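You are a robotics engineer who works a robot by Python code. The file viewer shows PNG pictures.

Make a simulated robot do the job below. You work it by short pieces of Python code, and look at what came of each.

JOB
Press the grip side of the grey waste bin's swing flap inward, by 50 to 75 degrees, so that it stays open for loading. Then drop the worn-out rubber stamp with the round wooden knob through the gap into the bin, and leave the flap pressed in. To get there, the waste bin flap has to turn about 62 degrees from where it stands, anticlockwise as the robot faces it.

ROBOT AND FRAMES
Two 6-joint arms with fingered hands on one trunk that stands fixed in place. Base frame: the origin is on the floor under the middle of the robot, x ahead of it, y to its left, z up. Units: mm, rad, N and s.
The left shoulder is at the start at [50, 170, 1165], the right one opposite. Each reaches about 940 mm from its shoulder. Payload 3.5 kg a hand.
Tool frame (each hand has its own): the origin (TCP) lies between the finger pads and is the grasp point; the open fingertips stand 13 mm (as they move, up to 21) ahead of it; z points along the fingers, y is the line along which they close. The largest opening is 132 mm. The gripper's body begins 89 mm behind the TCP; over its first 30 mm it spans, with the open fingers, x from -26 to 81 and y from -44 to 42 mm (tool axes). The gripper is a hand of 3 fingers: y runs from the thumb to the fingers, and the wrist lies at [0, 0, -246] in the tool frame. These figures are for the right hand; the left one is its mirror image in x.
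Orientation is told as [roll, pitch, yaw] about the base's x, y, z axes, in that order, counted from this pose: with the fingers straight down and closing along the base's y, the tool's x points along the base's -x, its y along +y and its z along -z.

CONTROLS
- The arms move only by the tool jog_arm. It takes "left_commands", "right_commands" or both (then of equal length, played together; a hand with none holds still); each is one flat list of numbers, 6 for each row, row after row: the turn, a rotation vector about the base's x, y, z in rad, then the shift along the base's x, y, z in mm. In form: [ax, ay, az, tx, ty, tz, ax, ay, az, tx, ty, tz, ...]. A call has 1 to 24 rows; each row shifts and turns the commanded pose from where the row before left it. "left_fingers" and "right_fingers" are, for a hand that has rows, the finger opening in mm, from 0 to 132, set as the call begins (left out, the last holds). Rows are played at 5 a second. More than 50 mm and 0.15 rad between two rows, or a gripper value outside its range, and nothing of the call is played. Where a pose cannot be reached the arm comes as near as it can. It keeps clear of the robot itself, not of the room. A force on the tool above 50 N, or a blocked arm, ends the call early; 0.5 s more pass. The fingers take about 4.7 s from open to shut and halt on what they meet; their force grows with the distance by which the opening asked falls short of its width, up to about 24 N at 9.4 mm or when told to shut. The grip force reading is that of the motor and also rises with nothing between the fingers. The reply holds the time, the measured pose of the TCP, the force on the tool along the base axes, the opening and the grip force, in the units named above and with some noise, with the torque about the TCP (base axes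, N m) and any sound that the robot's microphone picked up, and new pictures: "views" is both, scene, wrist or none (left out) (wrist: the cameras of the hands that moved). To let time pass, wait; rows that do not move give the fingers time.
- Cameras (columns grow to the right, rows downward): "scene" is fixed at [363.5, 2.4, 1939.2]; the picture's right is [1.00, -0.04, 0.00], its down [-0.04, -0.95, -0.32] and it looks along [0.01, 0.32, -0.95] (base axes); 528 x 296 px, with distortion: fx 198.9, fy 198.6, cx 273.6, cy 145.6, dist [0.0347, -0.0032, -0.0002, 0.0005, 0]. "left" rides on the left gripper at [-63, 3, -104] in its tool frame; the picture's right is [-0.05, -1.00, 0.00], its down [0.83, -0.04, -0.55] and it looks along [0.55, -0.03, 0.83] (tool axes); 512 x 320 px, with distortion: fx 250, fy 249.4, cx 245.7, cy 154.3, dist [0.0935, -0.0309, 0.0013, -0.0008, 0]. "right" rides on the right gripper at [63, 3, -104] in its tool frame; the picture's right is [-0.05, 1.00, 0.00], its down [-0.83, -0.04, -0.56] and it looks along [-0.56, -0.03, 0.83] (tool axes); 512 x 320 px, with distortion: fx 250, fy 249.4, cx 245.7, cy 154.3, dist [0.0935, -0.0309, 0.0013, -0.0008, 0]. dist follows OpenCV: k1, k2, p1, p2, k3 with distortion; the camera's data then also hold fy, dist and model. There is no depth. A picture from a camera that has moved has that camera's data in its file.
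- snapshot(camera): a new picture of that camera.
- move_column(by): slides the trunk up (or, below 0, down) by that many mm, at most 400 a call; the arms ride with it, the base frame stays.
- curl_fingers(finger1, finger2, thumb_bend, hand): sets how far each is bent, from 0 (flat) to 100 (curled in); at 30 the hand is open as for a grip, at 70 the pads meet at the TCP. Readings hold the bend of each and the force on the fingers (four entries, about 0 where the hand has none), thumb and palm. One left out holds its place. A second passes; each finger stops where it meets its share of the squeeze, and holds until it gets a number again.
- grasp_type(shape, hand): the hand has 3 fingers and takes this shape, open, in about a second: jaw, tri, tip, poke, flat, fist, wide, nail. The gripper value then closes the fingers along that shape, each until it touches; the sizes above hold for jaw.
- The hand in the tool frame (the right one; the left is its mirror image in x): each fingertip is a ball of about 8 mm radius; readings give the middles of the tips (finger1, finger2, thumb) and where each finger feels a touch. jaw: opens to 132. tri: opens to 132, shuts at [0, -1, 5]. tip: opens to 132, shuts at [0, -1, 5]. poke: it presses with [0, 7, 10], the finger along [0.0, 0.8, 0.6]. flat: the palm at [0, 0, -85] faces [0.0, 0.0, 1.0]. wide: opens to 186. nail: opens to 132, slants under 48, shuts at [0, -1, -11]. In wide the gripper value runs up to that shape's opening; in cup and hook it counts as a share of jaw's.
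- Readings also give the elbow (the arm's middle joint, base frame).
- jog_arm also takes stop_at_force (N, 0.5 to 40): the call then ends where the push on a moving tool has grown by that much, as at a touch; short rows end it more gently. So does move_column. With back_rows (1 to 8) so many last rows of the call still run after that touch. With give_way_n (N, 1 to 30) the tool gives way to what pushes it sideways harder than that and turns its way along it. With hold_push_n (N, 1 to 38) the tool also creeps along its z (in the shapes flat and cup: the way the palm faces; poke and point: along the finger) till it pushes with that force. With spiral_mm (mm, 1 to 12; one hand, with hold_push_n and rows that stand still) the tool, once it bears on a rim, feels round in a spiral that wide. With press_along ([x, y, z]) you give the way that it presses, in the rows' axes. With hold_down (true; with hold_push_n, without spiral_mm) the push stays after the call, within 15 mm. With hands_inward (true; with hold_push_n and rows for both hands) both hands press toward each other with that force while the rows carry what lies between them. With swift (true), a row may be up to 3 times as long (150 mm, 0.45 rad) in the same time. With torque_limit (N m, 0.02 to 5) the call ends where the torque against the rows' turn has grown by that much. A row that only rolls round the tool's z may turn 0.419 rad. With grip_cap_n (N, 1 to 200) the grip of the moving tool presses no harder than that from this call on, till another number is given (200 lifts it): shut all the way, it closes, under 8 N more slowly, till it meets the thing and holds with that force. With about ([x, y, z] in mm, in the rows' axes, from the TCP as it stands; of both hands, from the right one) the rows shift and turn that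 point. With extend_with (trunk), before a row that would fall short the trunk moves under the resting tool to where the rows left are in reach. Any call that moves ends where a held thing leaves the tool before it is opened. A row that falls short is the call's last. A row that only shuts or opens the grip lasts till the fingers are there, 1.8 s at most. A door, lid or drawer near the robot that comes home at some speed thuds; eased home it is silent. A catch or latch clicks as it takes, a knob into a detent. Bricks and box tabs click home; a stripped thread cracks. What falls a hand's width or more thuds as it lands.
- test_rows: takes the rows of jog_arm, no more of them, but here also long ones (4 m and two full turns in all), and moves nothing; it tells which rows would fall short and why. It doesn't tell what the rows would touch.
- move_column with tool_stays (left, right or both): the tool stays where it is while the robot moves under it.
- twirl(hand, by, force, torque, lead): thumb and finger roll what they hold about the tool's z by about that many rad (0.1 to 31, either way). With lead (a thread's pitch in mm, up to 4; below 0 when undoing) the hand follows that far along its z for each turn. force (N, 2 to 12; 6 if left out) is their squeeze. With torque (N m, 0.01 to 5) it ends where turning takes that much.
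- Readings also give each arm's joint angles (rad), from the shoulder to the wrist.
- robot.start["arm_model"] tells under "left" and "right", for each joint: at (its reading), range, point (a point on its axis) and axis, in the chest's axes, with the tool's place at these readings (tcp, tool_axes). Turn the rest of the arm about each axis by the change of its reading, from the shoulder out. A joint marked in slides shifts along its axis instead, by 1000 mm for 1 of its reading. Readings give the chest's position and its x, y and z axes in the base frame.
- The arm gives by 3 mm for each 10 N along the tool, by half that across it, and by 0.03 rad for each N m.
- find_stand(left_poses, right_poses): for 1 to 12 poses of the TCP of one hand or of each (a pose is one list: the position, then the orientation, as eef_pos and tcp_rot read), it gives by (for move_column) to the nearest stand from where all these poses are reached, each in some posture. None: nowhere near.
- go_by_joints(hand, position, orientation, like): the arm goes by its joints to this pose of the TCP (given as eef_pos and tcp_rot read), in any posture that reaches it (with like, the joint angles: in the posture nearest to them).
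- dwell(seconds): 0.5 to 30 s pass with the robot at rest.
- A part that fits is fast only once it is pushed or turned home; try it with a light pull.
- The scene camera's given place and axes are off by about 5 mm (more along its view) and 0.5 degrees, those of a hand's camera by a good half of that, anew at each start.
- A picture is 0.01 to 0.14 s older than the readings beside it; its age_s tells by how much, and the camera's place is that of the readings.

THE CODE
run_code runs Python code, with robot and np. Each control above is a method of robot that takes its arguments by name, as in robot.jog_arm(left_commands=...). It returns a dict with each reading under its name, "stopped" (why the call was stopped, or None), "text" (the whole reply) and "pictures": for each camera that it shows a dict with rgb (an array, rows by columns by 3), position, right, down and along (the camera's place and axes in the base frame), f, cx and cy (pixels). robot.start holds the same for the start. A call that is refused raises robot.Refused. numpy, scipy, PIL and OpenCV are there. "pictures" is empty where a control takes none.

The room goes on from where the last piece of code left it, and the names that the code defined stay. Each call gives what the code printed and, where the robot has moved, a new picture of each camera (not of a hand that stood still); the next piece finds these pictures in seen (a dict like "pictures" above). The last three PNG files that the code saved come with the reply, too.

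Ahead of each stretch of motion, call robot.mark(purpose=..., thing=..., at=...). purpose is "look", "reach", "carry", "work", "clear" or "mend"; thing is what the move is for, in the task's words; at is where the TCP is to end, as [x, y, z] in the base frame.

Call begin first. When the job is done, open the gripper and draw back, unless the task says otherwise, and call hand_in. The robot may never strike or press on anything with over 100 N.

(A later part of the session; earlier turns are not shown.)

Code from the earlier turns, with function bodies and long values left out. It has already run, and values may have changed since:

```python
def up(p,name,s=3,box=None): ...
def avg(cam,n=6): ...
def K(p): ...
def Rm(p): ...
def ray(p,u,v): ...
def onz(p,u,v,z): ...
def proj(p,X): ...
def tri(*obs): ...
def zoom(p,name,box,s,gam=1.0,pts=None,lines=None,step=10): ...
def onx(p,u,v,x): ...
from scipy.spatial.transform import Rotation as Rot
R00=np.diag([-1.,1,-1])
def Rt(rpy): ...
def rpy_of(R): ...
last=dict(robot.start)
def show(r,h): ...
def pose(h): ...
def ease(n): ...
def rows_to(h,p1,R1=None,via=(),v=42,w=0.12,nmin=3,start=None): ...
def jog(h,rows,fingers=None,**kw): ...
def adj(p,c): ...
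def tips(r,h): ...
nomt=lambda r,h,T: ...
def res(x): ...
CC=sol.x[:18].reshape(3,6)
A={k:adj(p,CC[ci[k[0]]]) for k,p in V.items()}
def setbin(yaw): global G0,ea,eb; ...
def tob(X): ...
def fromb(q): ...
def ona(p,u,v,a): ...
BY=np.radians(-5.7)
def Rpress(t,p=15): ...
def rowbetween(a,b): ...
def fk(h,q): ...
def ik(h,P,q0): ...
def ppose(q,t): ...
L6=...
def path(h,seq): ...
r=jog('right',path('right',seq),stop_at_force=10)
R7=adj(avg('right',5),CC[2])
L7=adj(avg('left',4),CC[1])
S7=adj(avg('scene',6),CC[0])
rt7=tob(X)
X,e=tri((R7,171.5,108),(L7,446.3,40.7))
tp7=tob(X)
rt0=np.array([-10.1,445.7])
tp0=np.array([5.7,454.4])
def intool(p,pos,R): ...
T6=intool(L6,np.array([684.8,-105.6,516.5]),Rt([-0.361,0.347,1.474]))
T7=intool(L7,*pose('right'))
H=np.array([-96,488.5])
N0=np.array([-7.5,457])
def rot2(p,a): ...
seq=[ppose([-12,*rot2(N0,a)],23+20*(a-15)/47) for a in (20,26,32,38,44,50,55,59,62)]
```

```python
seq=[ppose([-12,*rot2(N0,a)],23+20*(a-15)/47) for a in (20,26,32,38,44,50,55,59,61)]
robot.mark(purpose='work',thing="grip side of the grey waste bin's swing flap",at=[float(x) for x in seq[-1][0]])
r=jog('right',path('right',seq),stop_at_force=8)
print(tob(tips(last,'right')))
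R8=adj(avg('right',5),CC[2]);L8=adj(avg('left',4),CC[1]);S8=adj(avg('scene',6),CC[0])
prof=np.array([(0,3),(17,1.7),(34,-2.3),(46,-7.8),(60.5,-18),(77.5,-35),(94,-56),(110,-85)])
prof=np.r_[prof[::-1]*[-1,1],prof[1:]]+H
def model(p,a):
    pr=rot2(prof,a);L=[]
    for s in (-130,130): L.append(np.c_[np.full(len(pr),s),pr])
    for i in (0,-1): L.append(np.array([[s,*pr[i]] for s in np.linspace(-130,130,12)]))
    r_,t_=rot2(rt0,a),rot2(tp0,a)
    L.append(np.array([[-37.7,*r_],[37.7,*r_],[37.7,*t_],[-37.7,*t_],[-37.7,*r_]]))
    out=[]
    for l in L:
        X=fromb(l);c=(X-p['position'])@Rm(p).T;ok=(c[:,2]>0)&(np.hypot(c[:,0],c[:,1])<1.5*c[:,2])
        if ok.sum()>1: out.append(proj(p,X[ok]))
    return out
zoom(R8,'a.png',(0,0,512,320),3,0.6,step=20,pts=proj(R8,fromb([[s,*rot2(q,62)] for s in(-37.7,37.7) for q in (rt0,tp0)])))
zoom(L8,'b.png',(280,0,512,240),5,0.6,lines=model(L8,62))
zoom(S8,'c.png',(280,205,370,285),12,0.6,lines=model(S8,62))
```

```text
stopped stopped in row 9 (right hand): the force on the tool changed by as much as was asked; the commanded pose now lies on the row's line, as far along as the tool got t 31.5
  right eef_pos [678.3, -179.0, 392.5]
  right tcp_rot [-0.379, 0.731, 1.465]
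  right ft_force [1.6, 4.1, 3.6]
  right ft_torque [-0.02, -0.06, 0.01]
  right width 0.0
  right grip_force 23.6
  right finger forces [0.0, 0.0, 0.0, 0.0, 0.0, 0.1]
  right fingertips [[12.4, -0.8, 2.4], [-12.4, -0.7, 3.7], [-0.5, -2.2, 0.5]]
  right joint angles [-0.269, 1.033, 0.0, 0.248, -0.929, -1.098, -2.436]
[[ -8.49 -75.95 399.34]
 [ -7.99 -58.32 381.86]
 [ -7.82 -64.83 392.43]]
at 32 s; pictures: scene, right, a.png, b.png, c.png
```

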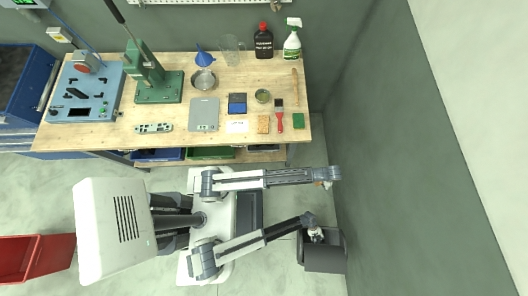

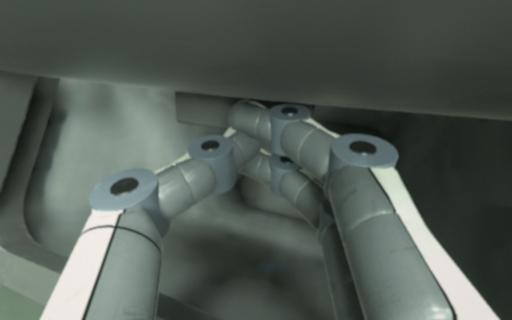

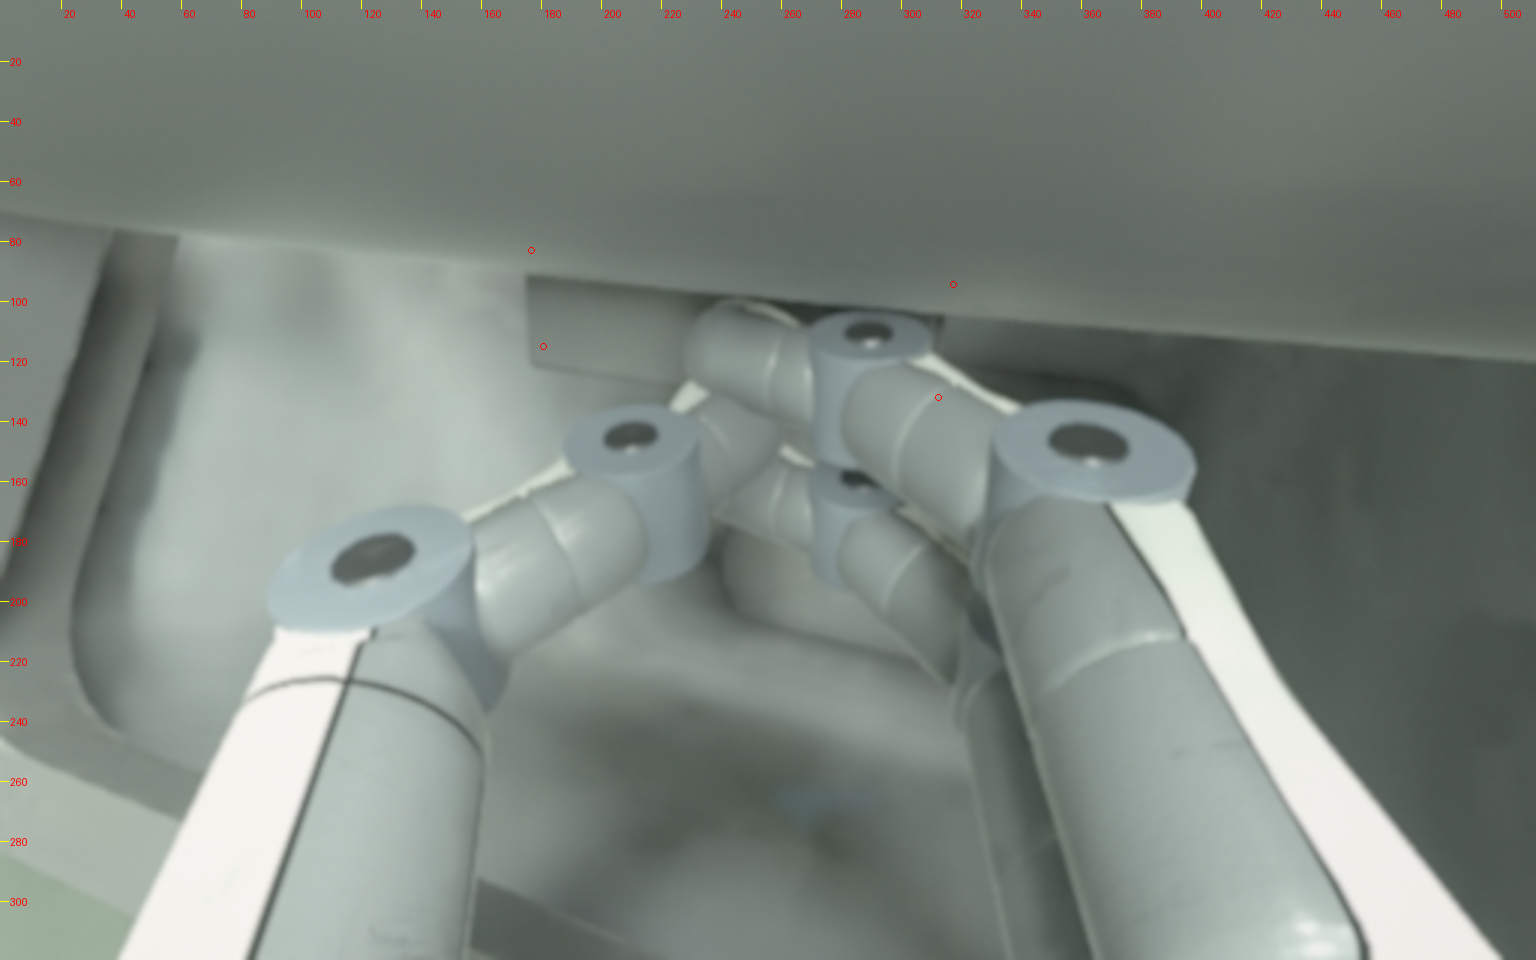

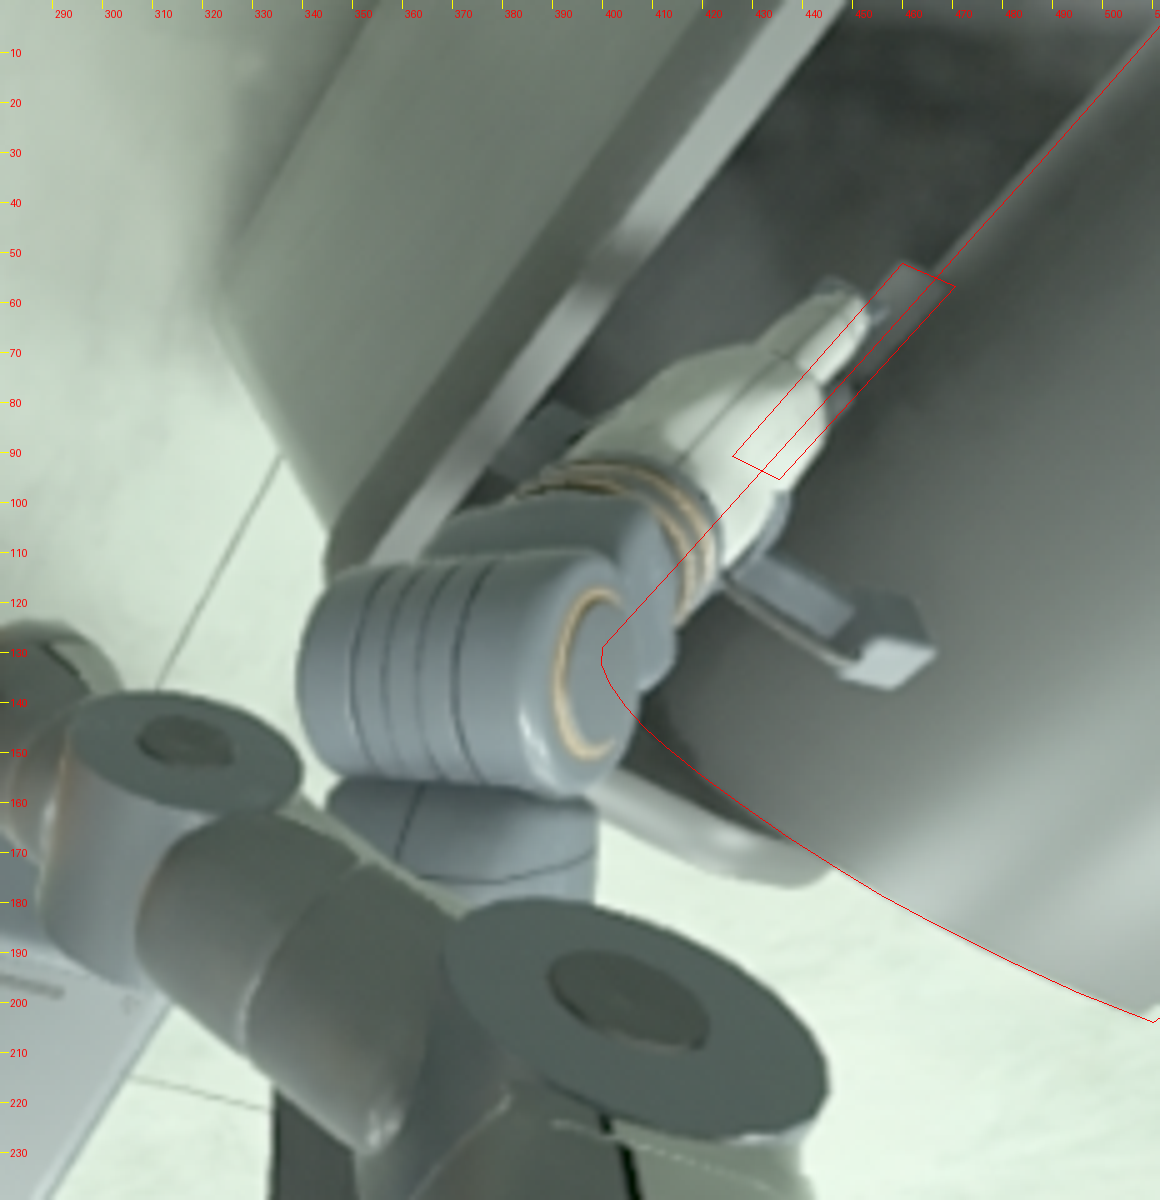

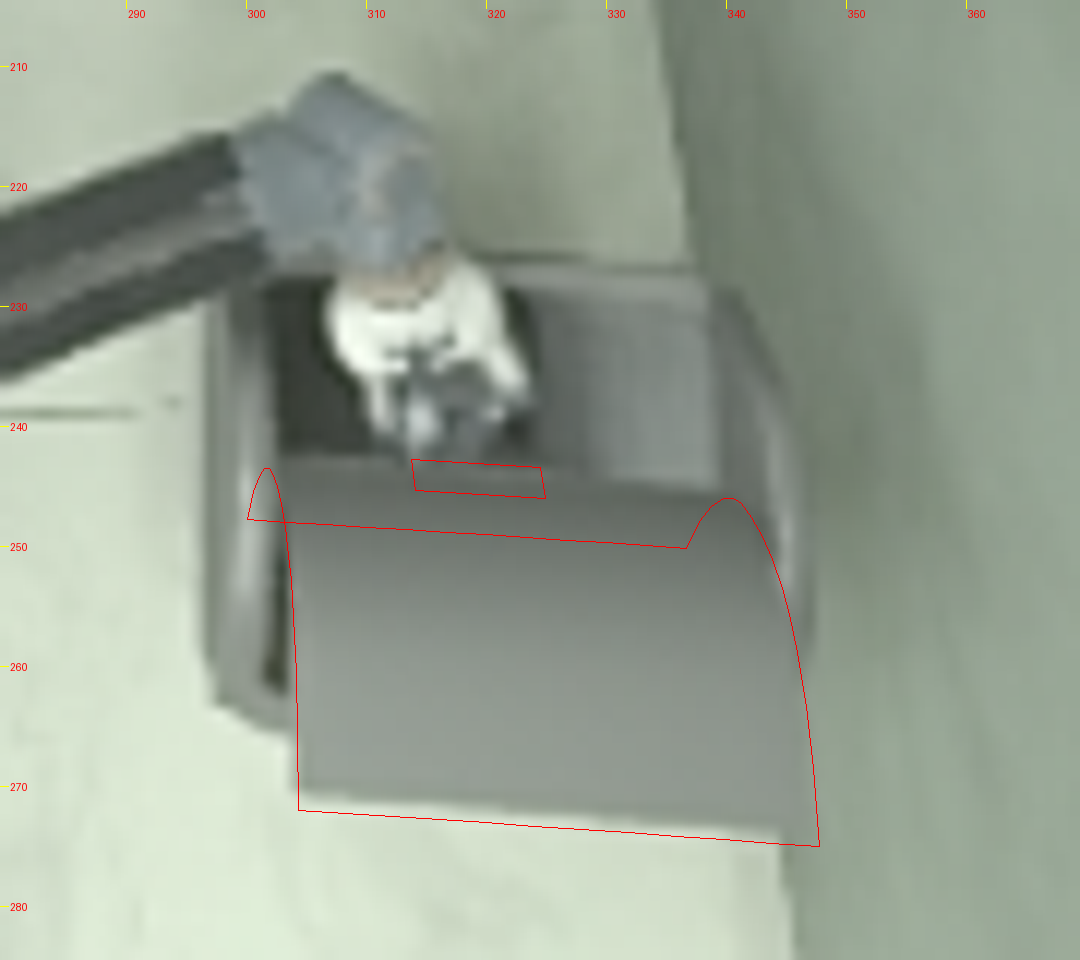

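```python
X,e=tri((R8,177,121.5),(L8,459.5,51.5));tp8=tob(X);print('tip far',tp8,e)
X,e=tri((S8,303.7,270.4),(L8,508,202.5));e8=tob(X);print('raised corner',e8,e)
for hb in (-92,-94,-96):
    p0,p1=tp0,tp8[1:];m=(p0+p1)/2;d=p1-p0
    h=np.array([hb,m[1]-(hb-m[0])*d[0]/d[1]]);a=np.degrees(np.arctan2(*(p0-h)[::-1])-np.arctan2(*(p1-h)[::-1]))
    H=h;print('hinge',h,a,'raised edge back',rot2(e8[1:],-a))
# floor print / symmetric centre
print([tob(onz(A['R5'],*uv,398))[1] for uv in [(290,20),(278.3,100)]],[tob(onz(A['R5'],*uv,398))[1] for uv in [(167.7,15),(178.5,100)]])
print(r['text'][:400])
```

```text
tip far [ 37.81 -74.18 385.16] [array([-0.6, -0.8]), array([-0.4,  0. ])]
raised corner [-131.29 -215.85  544.97] [array([0.4, 0.2]), array([-2. ,  0.5])]
hinge [-92.   486.42] 61.87497142840226 raised edge back [-202.02  404.79]
hinge [-94.   488.72] 60.168889127322394 raised edge back [-203.4  411. ]
hinge [-96.   491.03] 58.54620645296795 raised edge back [-204.55  416.94]
[np.float64(36.2767790070728), np.float64(33.784719118508235)] [np.float64(-221.35275099182454), np.float64(-220.25843296498314)]
t: 31.5
left_eef_pos: [657.5, 180.2, 769.9]
left_tcp_rot: [0.002, 0.002, 0.25]
left_ft_force: [-0.2, 0.0, -0.1]
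left_ft_torque: [0.03, -0.02, -0.03]
left_width: 22.0
left_grip_force: 8.0
left_shape: jaw
left_bend: [64.0, 63.0, 63.0]
left_finger forces: [2.3, 5.3, 0.0, 0.0, 7.0, 0.1]
left_fingertips: [[-12.3, 18.2, 5.3], [11.6, 20.0, 5.5], [0.2, -20.3, 4.2]]
left_touch: [[-7.3, 14.6, 3.3], [9.2, 14
at 32 s; pictures: none, as the robot has not moved
```

```python
prof=prof-np.array([-96,488.5]); H=np.array([-93.5,488]); prof=prof+H
def rows_delay(h,p1,R1,via,d0,d1=None,**kw):
    rows=rows_to(h,p1,R1,via=via,**kw);rv=rows[:,:3].sum(0)
    L=np.r_[0,np.cumsum(np.linalg.norm(rows[:,3:],axis=1))];d1=d1 or L[-1]
    s=np.clip((L-d0)/(d1-d0),0,1);s=s*s*(3-2*s);rows[:,:3]=np.diff(s)[:,None]*rv;return rows
import itertools
def boxpts(lo,hi,n=4): return np.array(list(itertools.product(*[np.linspace(a,b,n) for a,b in zip(lo,hi)])))
hand=np.r_[boxpts([-20,-8,0],[20,8,10],3),boxpts([-23,-46,-89],[23,46,-15]),boxpts([-28,-46,-138],[28,46,-89]),boxpts([45,-15,-125],[81,20,-89]),boxpts([-55,-20,-145],[-28,10,-115]),boxpts([-45,-45,-290],[45,45,-150])]
pr=rot2(prof,61);pr=np.array([np.interp(np.linspace(0,len(pr)-1,90),np.arange(len(pr)),pr[:,i]) for i in (0,1)]).T
flap=fromb(np.array([[s,*q] for s in np.linspace(-130,130,53) for q in pr]))
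ck=np.array([np.interp(np.linspace(0,len(prof)-1,50),np.arange(len(prof)),prof[:,i]) for i in (0,1)]).T;ck=(ck-[-93.5,398])*1.05+[-93.5,398]
body=fromb(np.array([[s,*q] for s in (-155,-135,135,155) for q in ck]+[[s,b,398] for s in np.linspace(-150,150,50) for b in (16,35)]))
from scipy.spatial import cKDTree
tf,tb=cKDTree(flap),cKDTree(body)
def clear(h,rows,pts):
    p,R=pose(h);o=[]
    for w in rows:
        p=p+w[3:];R=Rot.from_rotvec(w[:3]).as_matrix()@R;X=p+pts@R.T
        o.append([*p,tf.query(X)[0].min(),tb.query(X)[0].min(),X[:,1].max()])
    print(np.round(o))
tgt=[560,-370,700]
rows=rows_delay('right',tgt,Rt([0,0,0.8]),[[668,-95,455],[630,-80,660]],70)
clear('right',rows,hand)
print(robot.test_rows(right_commands=[float(x) for x in rows.ravel()])['text'])
```

```text
[[ 678. -173.  397.    5.   31.   57.]
 [ 675. -158.  413.   14.   32.   72.]
 [ 670. -141.  440.   27.   38.   89.]
 [ 662. -129.  476.   44.   56.   99.]
 [ 653. -126.  515.   60.   62.   94.]
 [ 642. -134.  554.   74.   81.   73.]
 [ 630. -151.  589.   85.  104.   43.]
 [ 619. -175.  619.   97.  126.   -0.]
 [ 607. -205.  643.  107.  144.  -54.]
 [ 596. -239.  663.  117.  162. -115.]
 [ 585. -275.  678.  126.  181. -177.]
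 [ 575. -311.  689.  135.  201. -233.]
 [ 567. -342.  695.  142.  218. -275.]
 [ 562. -363.  699.  147.  229. -299.]
 [ 560. -370.  700.  149.  233. -306.]]
every row is in reach
right fingertips at the last pose, as now bent (base frame): [[550.0, -380.0, 695.0], [567.0, -363.0, 695.0], [559.0, -372.0, 697.0]]
at 32 s; pictures: scene
```

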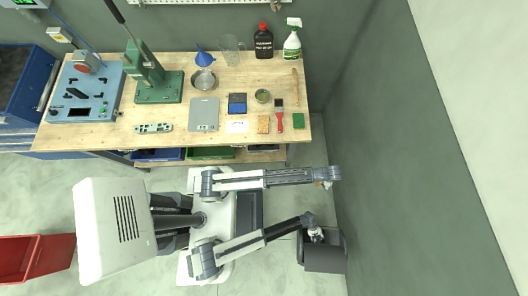

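```python
robot.mark(purpose='clear',thing="grey waste bin's swing flap",at=tgt)
r=jog('right',rows,fingers=100)
R9=adj(avg('right',4),CC[2]);L9=adj(avg('left',4),CC[1]);S9=adj(avg('scene',6),CC[0])
zoom(L9,'b.png',(280,0,512,240),5,0.6,lines=model(L9,61))
zoom(R9,'a.png',(0,0,512,320),3,0.6,step=20,lines=model(R9,61))
zoom(S9,'c.png',(280,205,370,285),12,0.6,lines=model(S9,61))
```

```text
Traceback (most recent call last):
  File "code25", line 3, in <module>
    r=jog('right',rows,fingers=100)
  File "code6", line 28, in jog
    r=robot.jog_arm(**a,**kw); last.update(r); show(r,h); return r
Refused: row 8 steps farther than a row can; nothing moved
at 32 s; pictures: scene
```

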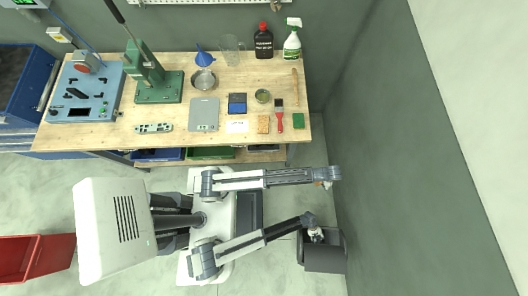

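```python
rows=rows_delay('right',tgt,Rt([0,0,0.8]),[[668,-95,455],[630,-80,660]],70,nmin=18)
print(np.linalg.norm(rows[:,:3],axis=1).max(),np.linalg.norm(rows[:,3:],axis=1).max())
robot.mark(purpose='clear',thing="grey waste bin's swing flap",at=tgt)
r=jog('right',rows,fingers=100)
R9=adj(avg('right',4),CC[2]);L9=adj(avg('left',4),CC[1]);S9=adj(avg('scene',6),CC[0])
zoom(L9,'b.png',(280,0,512,240),5,0.6,lines=model(L9,61))
zoom(R9,'a.png',(0,0,512,320),3,0.6,step=20,lines=model(R9,61))
zoom(S9,'c.png',(280,205,370,285),12,0.6,lines=model(S9,61))
```

```text
0.13666420044272473 33.81543361178269
stopped None t 35.6
  right eef_pos [558.1, -371.3, 698.7]
  right tcp_rot [0.006, -0.003, 0.801]
  right ft_force [0.0, 0.4, 0.2]
  right ft_torque [-0.01, 0.01, -0.01]
  right width 100.3
  right grip_force 0.1
  right finger forces [0.1, 0.1, 0.1, 0.0, 0.1, 0.1]
  right fingertips [[11.9, 58.1, 5.4], [-12.1, 58.0, 5.2], [0.9, -58.9, 3.9]]
  right joint angles [0.38, 1.644, 0.0, 0.127, 0.005, -1.646, -2.752]
at 36 s; pictures: scene, right, b.png, a.png, c.png
```

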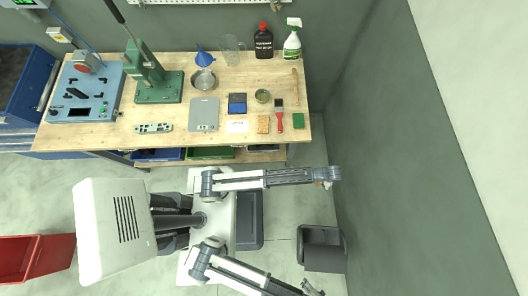

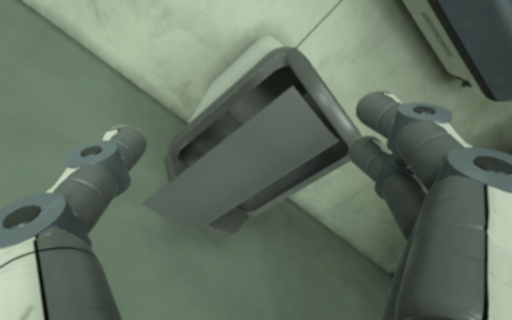

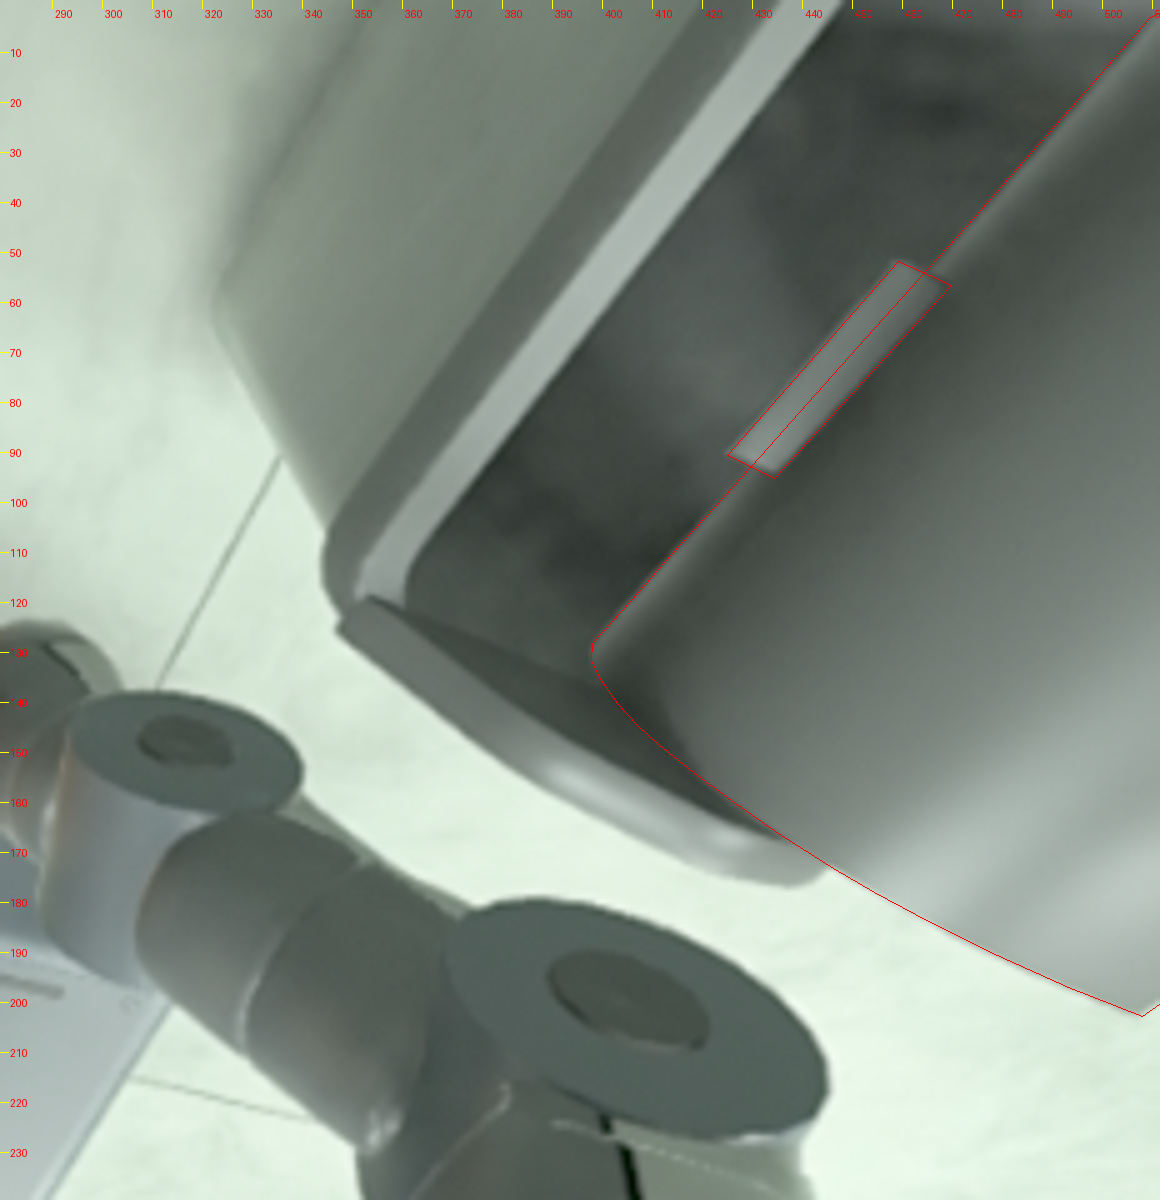

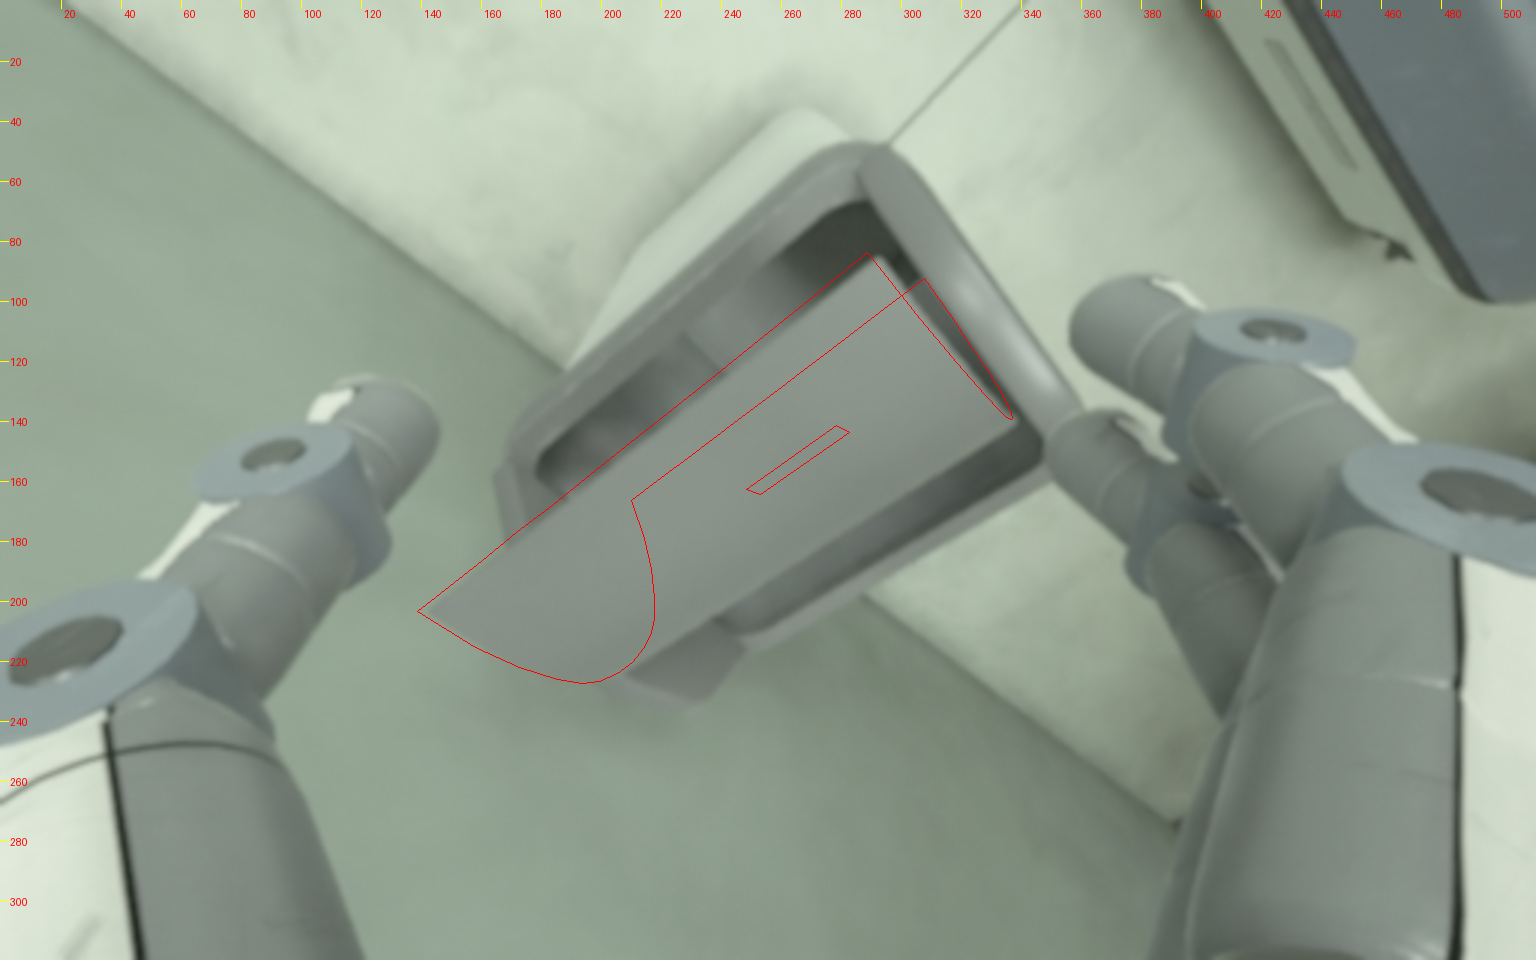

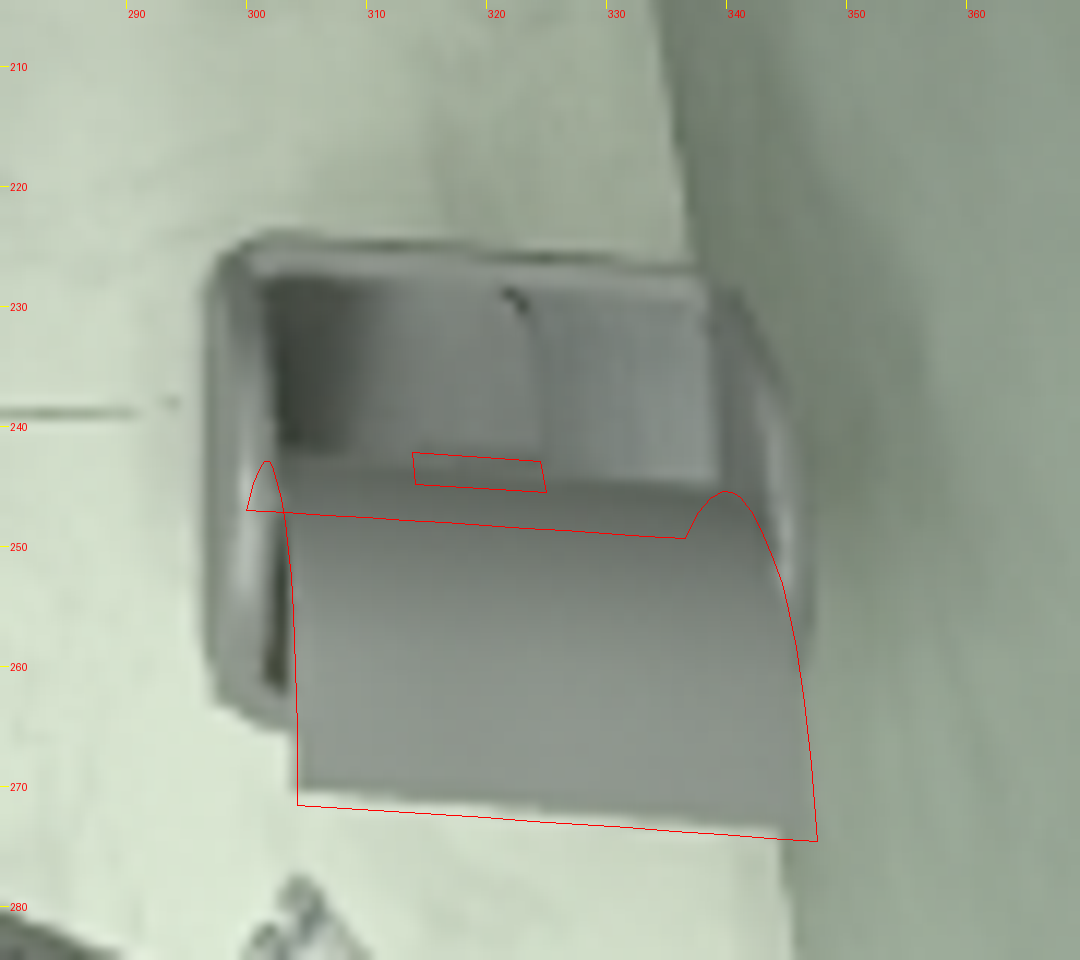

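```python
Rd=(Rot.from_euler('z',BY)*Rot.from_euler('x',-np.radians(14))*Rot.from_euler('y',-np.radians(7))).as_matrix()@R00
pd=fromb([-30,-21,458])
lh=np.r_[boxpts([-31,-16,38],[31,16,60]),boxpts([-23,-52,-28],[23,56,12]),boxpts([-23,-68,-89],[23,70,-38]),boxpts([-28,-46,-138],[28,46,-89]),boxpts([-81,-15,-125],[-45,20,-89]),boxpts([28,-20,-145],[55,10,-115])]
rows=rows_to('left',pd,Rd,via=[[660,-110,700]],v=36)
clear('left',rows,lh)
print(robot.test_rows(left_commands=[float(x) for x in rows.ravel()])['text'])
print(tob(pd+np.array([[0,0,-3],[0,-15,58],[0,15,58]])@Rd.T))
```

```text
[[ 658.  174.  769.  412.  373.  248.]
 [ 658.  158.  764.  397.  359.  232.]
 [ 658.  133.  757.  372.  337.  209.]
 [ 658.  103.  747.  341.  309.  180.]
 [ 659.   71.  733.  306.  278.  149.]
 [ 659.   39.  718.  271.  247.  118.]
 [ 659.    9.  700.  236.  217.   90.]
 [ 660.  -19.  679.  201.  186.   63.]
 [ 660.  -45.  655.  166.  156.   38.]
 [ 661.  -68.  629.  132.  128.   16.]
 [ 661.  -88.  600.  100.  103.   -3.]
 [ 661. -104.  569.   71.   85.  -19.]
 [ 662. -117.  537.   48.   77.  -30.]
 [ 662. -125.  506.   26.   52.  -36.]
 [ 663. -130.  480.   12.   38.  -40.]
 [ 663. -132.  464.    6.   35.  -41.]
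 [ 663. -133.  458.    4.   33.  -41.]]
every row is in reach
left fingertips at the last pose, as now bent (base frame): [[678.0, -116.0, 449.0], [655.0, -113.0, 446.0], [663.0, -152.0, 458.0]]
[[-30.37 -20.28 460.89]
 [-22.93 -49.48 405.77]
 [-22.93 -20.37 398.51]]
at 36 s; pictures: scene
```

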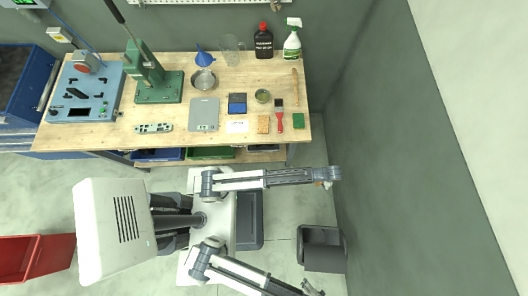

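```python
pd=fromb([-30,-20,467])
rows=rows_to('left',pd,Rd,via=[[660,-110,700]],v=36)
robot.mark(purpose='carry',thing='rubber stamp with the round wooden knob',at=[float(x) for x in pd])
r=jog('left',rows)
print(tob(pose('left')[0]))
L10=adj(avg('left',4),CC[1]);R10=adj(avg('right',3),CC[2])
zoom(L10,'a.png',(0,0,512,320),3,0.6,step=20,lines=model(L10,61)+[proj(L10,fromb([[s,16,398] for s in np.linspace(-130,60,10)]))])
zoom(R10,'b.png',(100,20,420,320),4,0.6,step=20)
```

```text
stopped None t 39.4
  left eef_pos [664.0, -132.2, 465.4]
  left tcp_rot [-0.248, -0.117, -0.069]
  left ft_force [-0.9, -0.4, -0.1]
  left ft_torque [0.0, 0.0, 0.02]
  left width 23.1
  left grip_force 7.8
  left finger forces [2.1, 5.5, 0.0, 0.0, 6.9, 0.1]
  left fingertips [[-12.3, 18.2, 5.3], [11.6, 20.0, 5.5], [0.4, -18.7, 4.2]]
  left joint angles [-0.386, 1.264, 0.0, 0.248, 0.225, -1.086, 1.784]
[-28.93 -20.27 465.4 ]
at 39 s; pictures: scene, left, a.png, b.png
```

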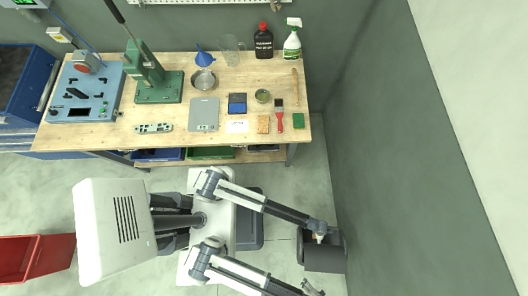

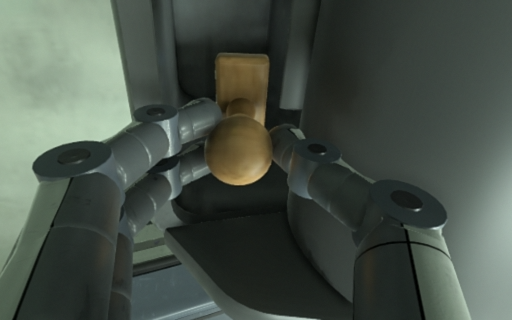

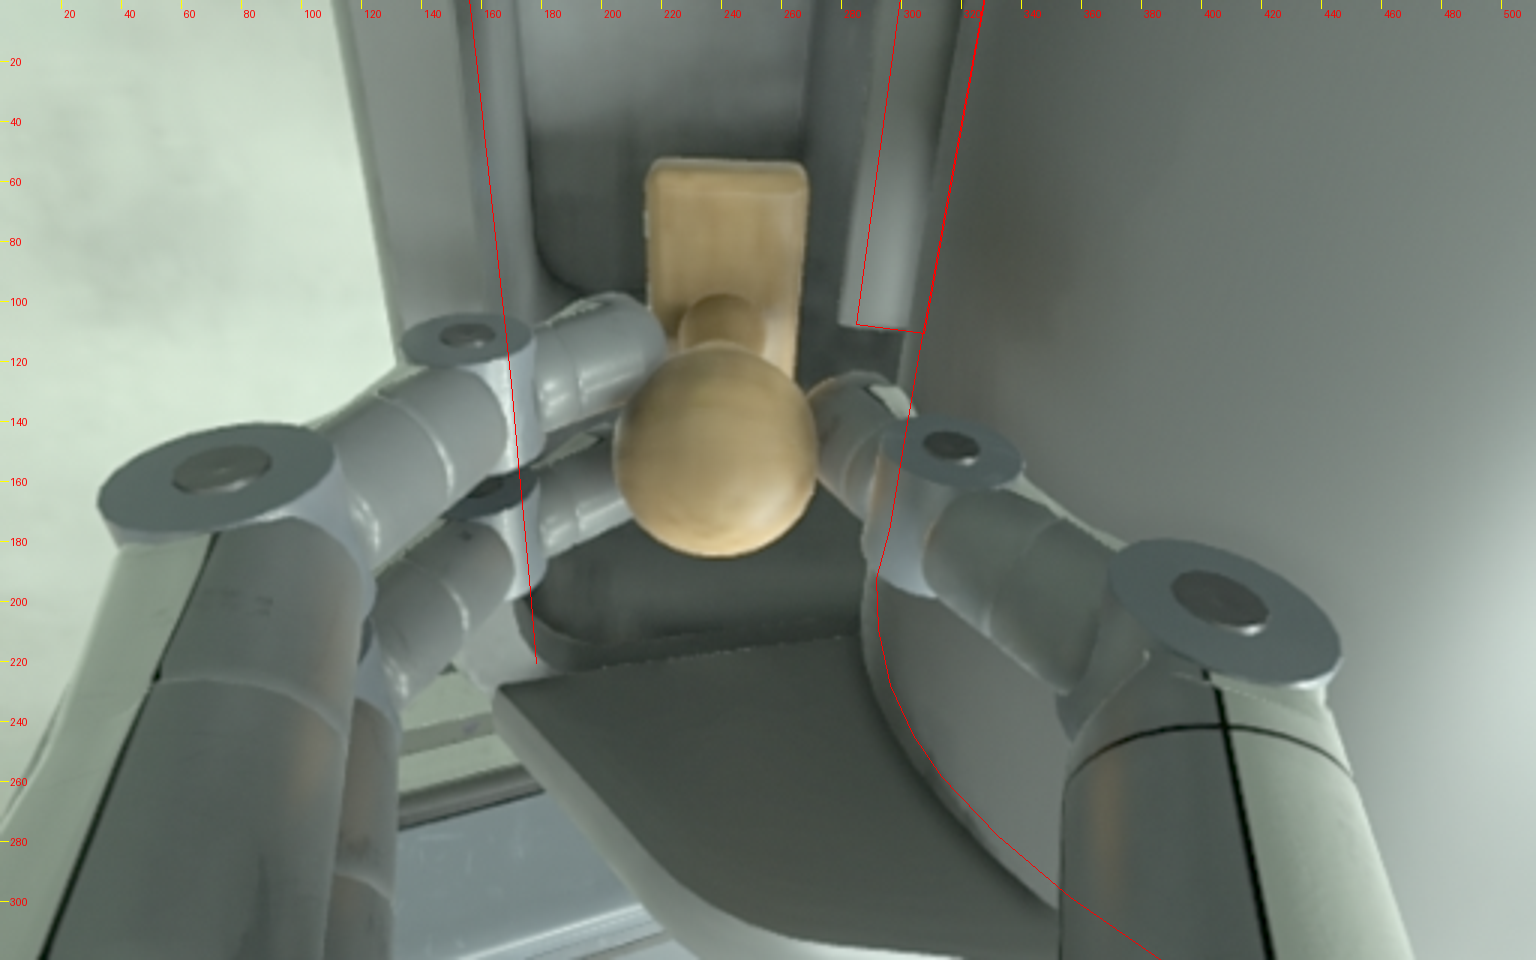

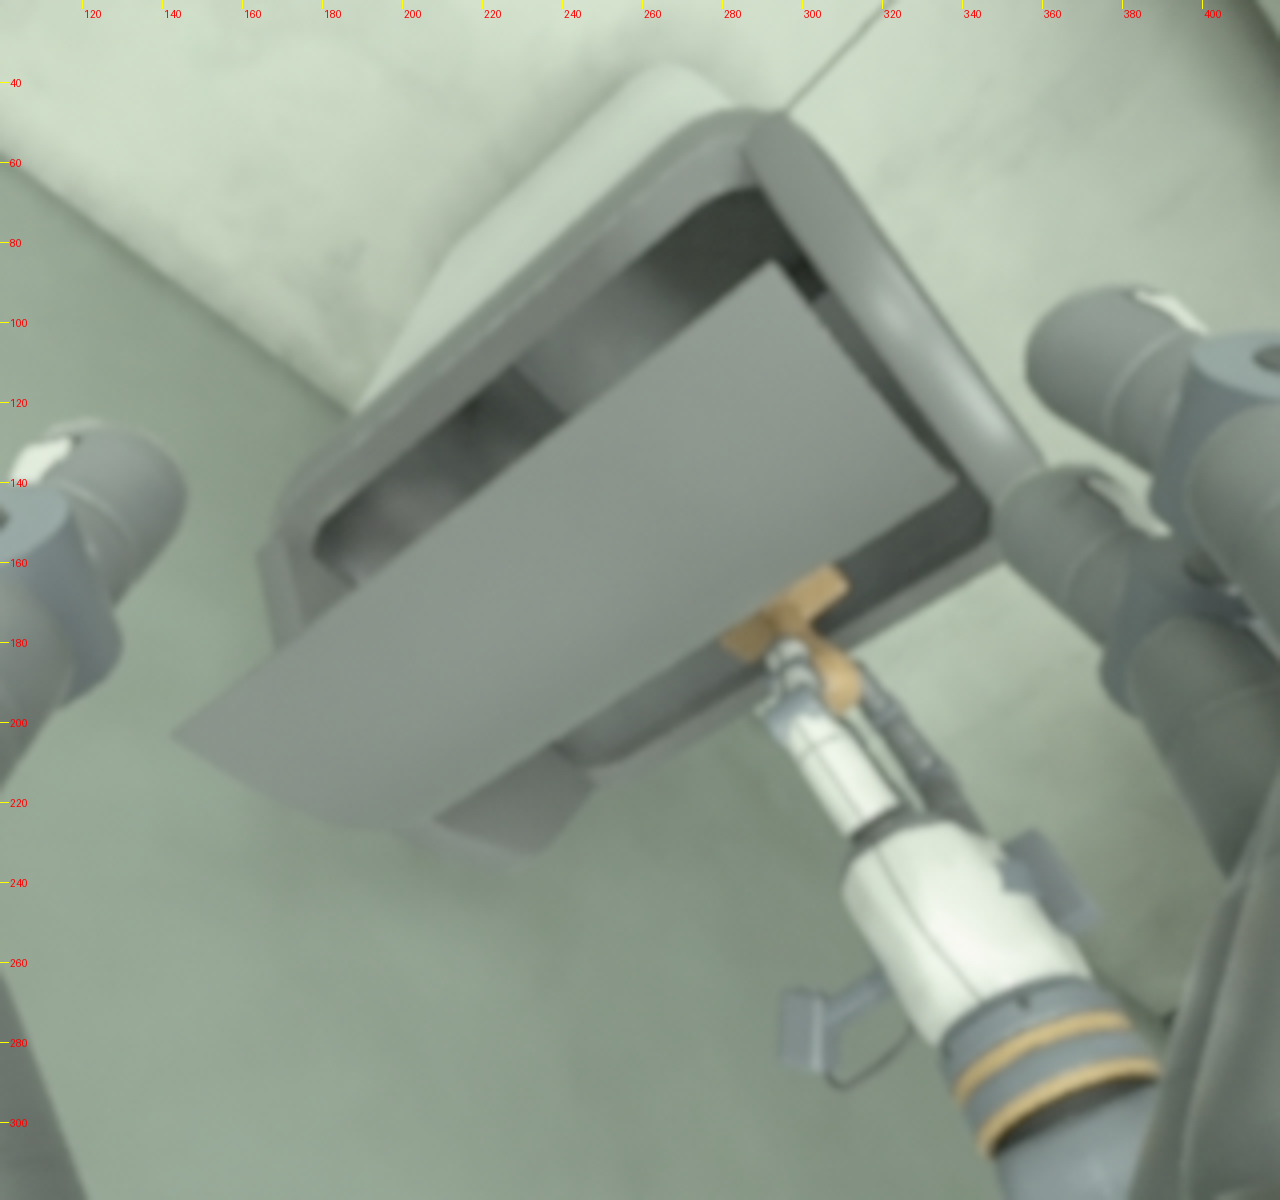

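```python
robot.mark(purpose='clear',thing='rubber stamp with the round wooden knob',at=[float(x) for x in pd])
r=jog('left',np.zeros((3,6)),fingers=50)
print([l for l in r['text'].split('\n') if not l.startswith(('left_','right_'))])
L11=adj(avg('left',4),CC[1])
zoom(L11,'a.png',(0,0,512,320),3,0.6,step=20)
```

```text
stopped None t 40.9
  left eef_pos [663.5, -131.6, 465.0]
  left tcp_rot [-0.248, -0.117, -0.069]
  left ft_force [-1.0, 0.0, 0.0]
  left ft_torque [0.01, -0.03, 0.0]
  left width 49.4
  left grip_force 0.1
  left finger forces [0.0, 0.0, 0.0, 0.1, 0.0, 0.0]
  left fingertips [[-12.2, 32.9, 4.7], [11.9, 32.9, 4.8], [-0.3, -34.3, 3.9]]
  left joint angles [-0.386, 1.262, 0.0, 0.248, 0.225, -1.084, 1.784]
['t: 40.9', "left joints allow a turn about the tool's z of: [4.712, -1.222]", 'trunk travel left (down, up): [-392.0, 318.0]', 'chest position: [1.1, 0.1, 905.3]', 'chest axes: [[1.0, 0.0, -0.001], [0.0, 1.0, 0.0006], [0.001, -0.0006, 1.0]]', 'heard: thud']
at 41 s; pictures: scene, left, a.png
```

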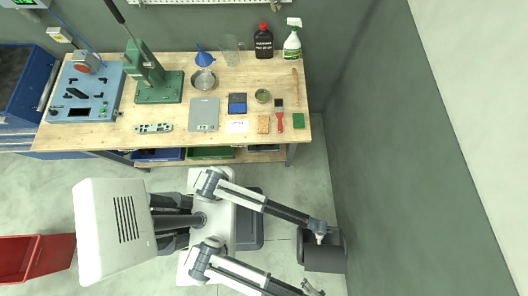

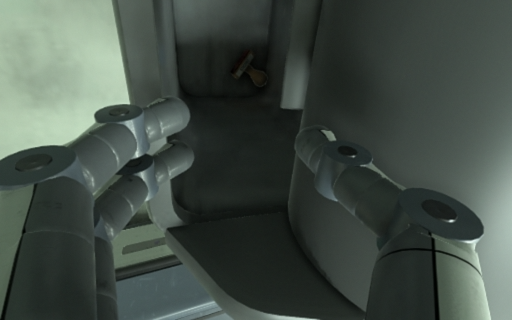

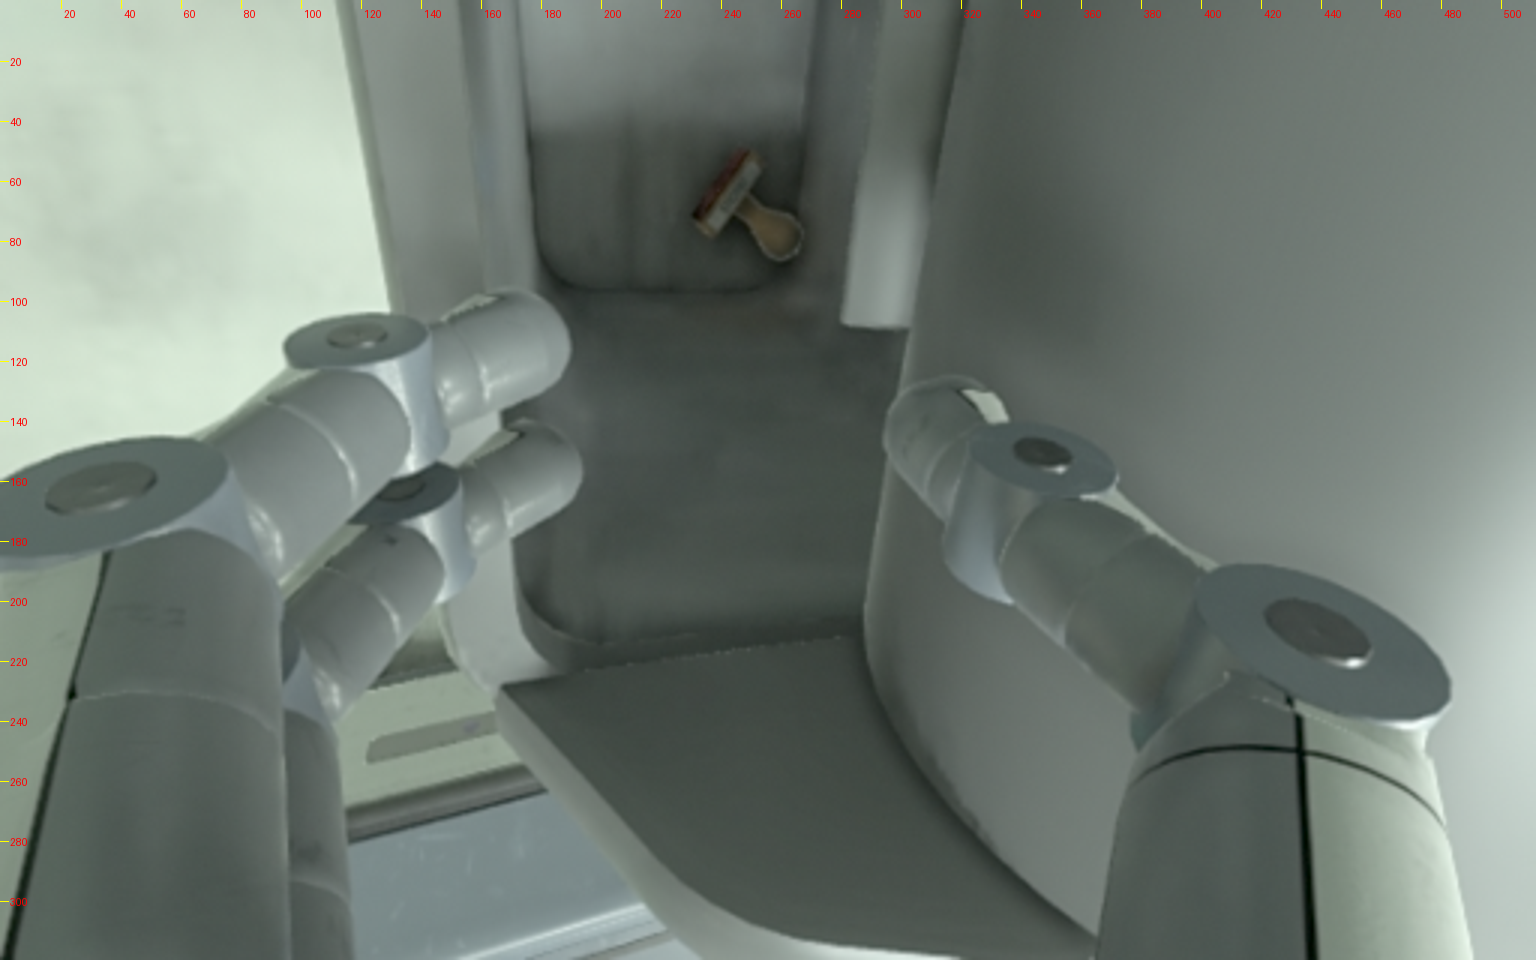

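```python
tgt=[640,10,690]
robot.mark(purpose='clear',thing='grey waste bin',at=tgt)
r=jog('left',rows_to('left',tgt,via=[[655,-85,580]],v=36),fingers=90)
L12=adj(avg('left',4),CC[1]);R12=adj(avg('right',4),CC[2]);S12=adj(avg('scene',6),CC[0])
zoom(L12,'a.png',(0,0,512,320),3,0.6,step=20,lines=model(L12,61))
zoom(R12,'b.png',(100,20,420,320),4,0.6,step=20,lines=model(R12,61))
zoom(S12,'c.png',(0,0,400,296),4,0.8,step=20)
```

```text
stopped None t 43.5
  left eef_pos [639.9, 11.3, 690.8]
  left tcp_rot [-0.248, -0.117, -0.069]
  left ft_force [0.5, 0.1, 0.2]
  left ft_torque [0.01, -0.01, -0.02]
  left width 88.4
  left grip_force 0.1
  left finger forces [0.0, 0.0, 0.0, 0.0, 0.1, 0.1]
  left fingertips [[-12.1, 53.1, 4.8], [12.4, 52.9, 6.6], [-0.1, -54.0, 4.2]]
  left joint angles [-0.169, 1.609, 0.0, 0.155, 0.236, -1.471, 1.648]
at 44 s; pictures: scene, left, a.png, b.png, c.png
```

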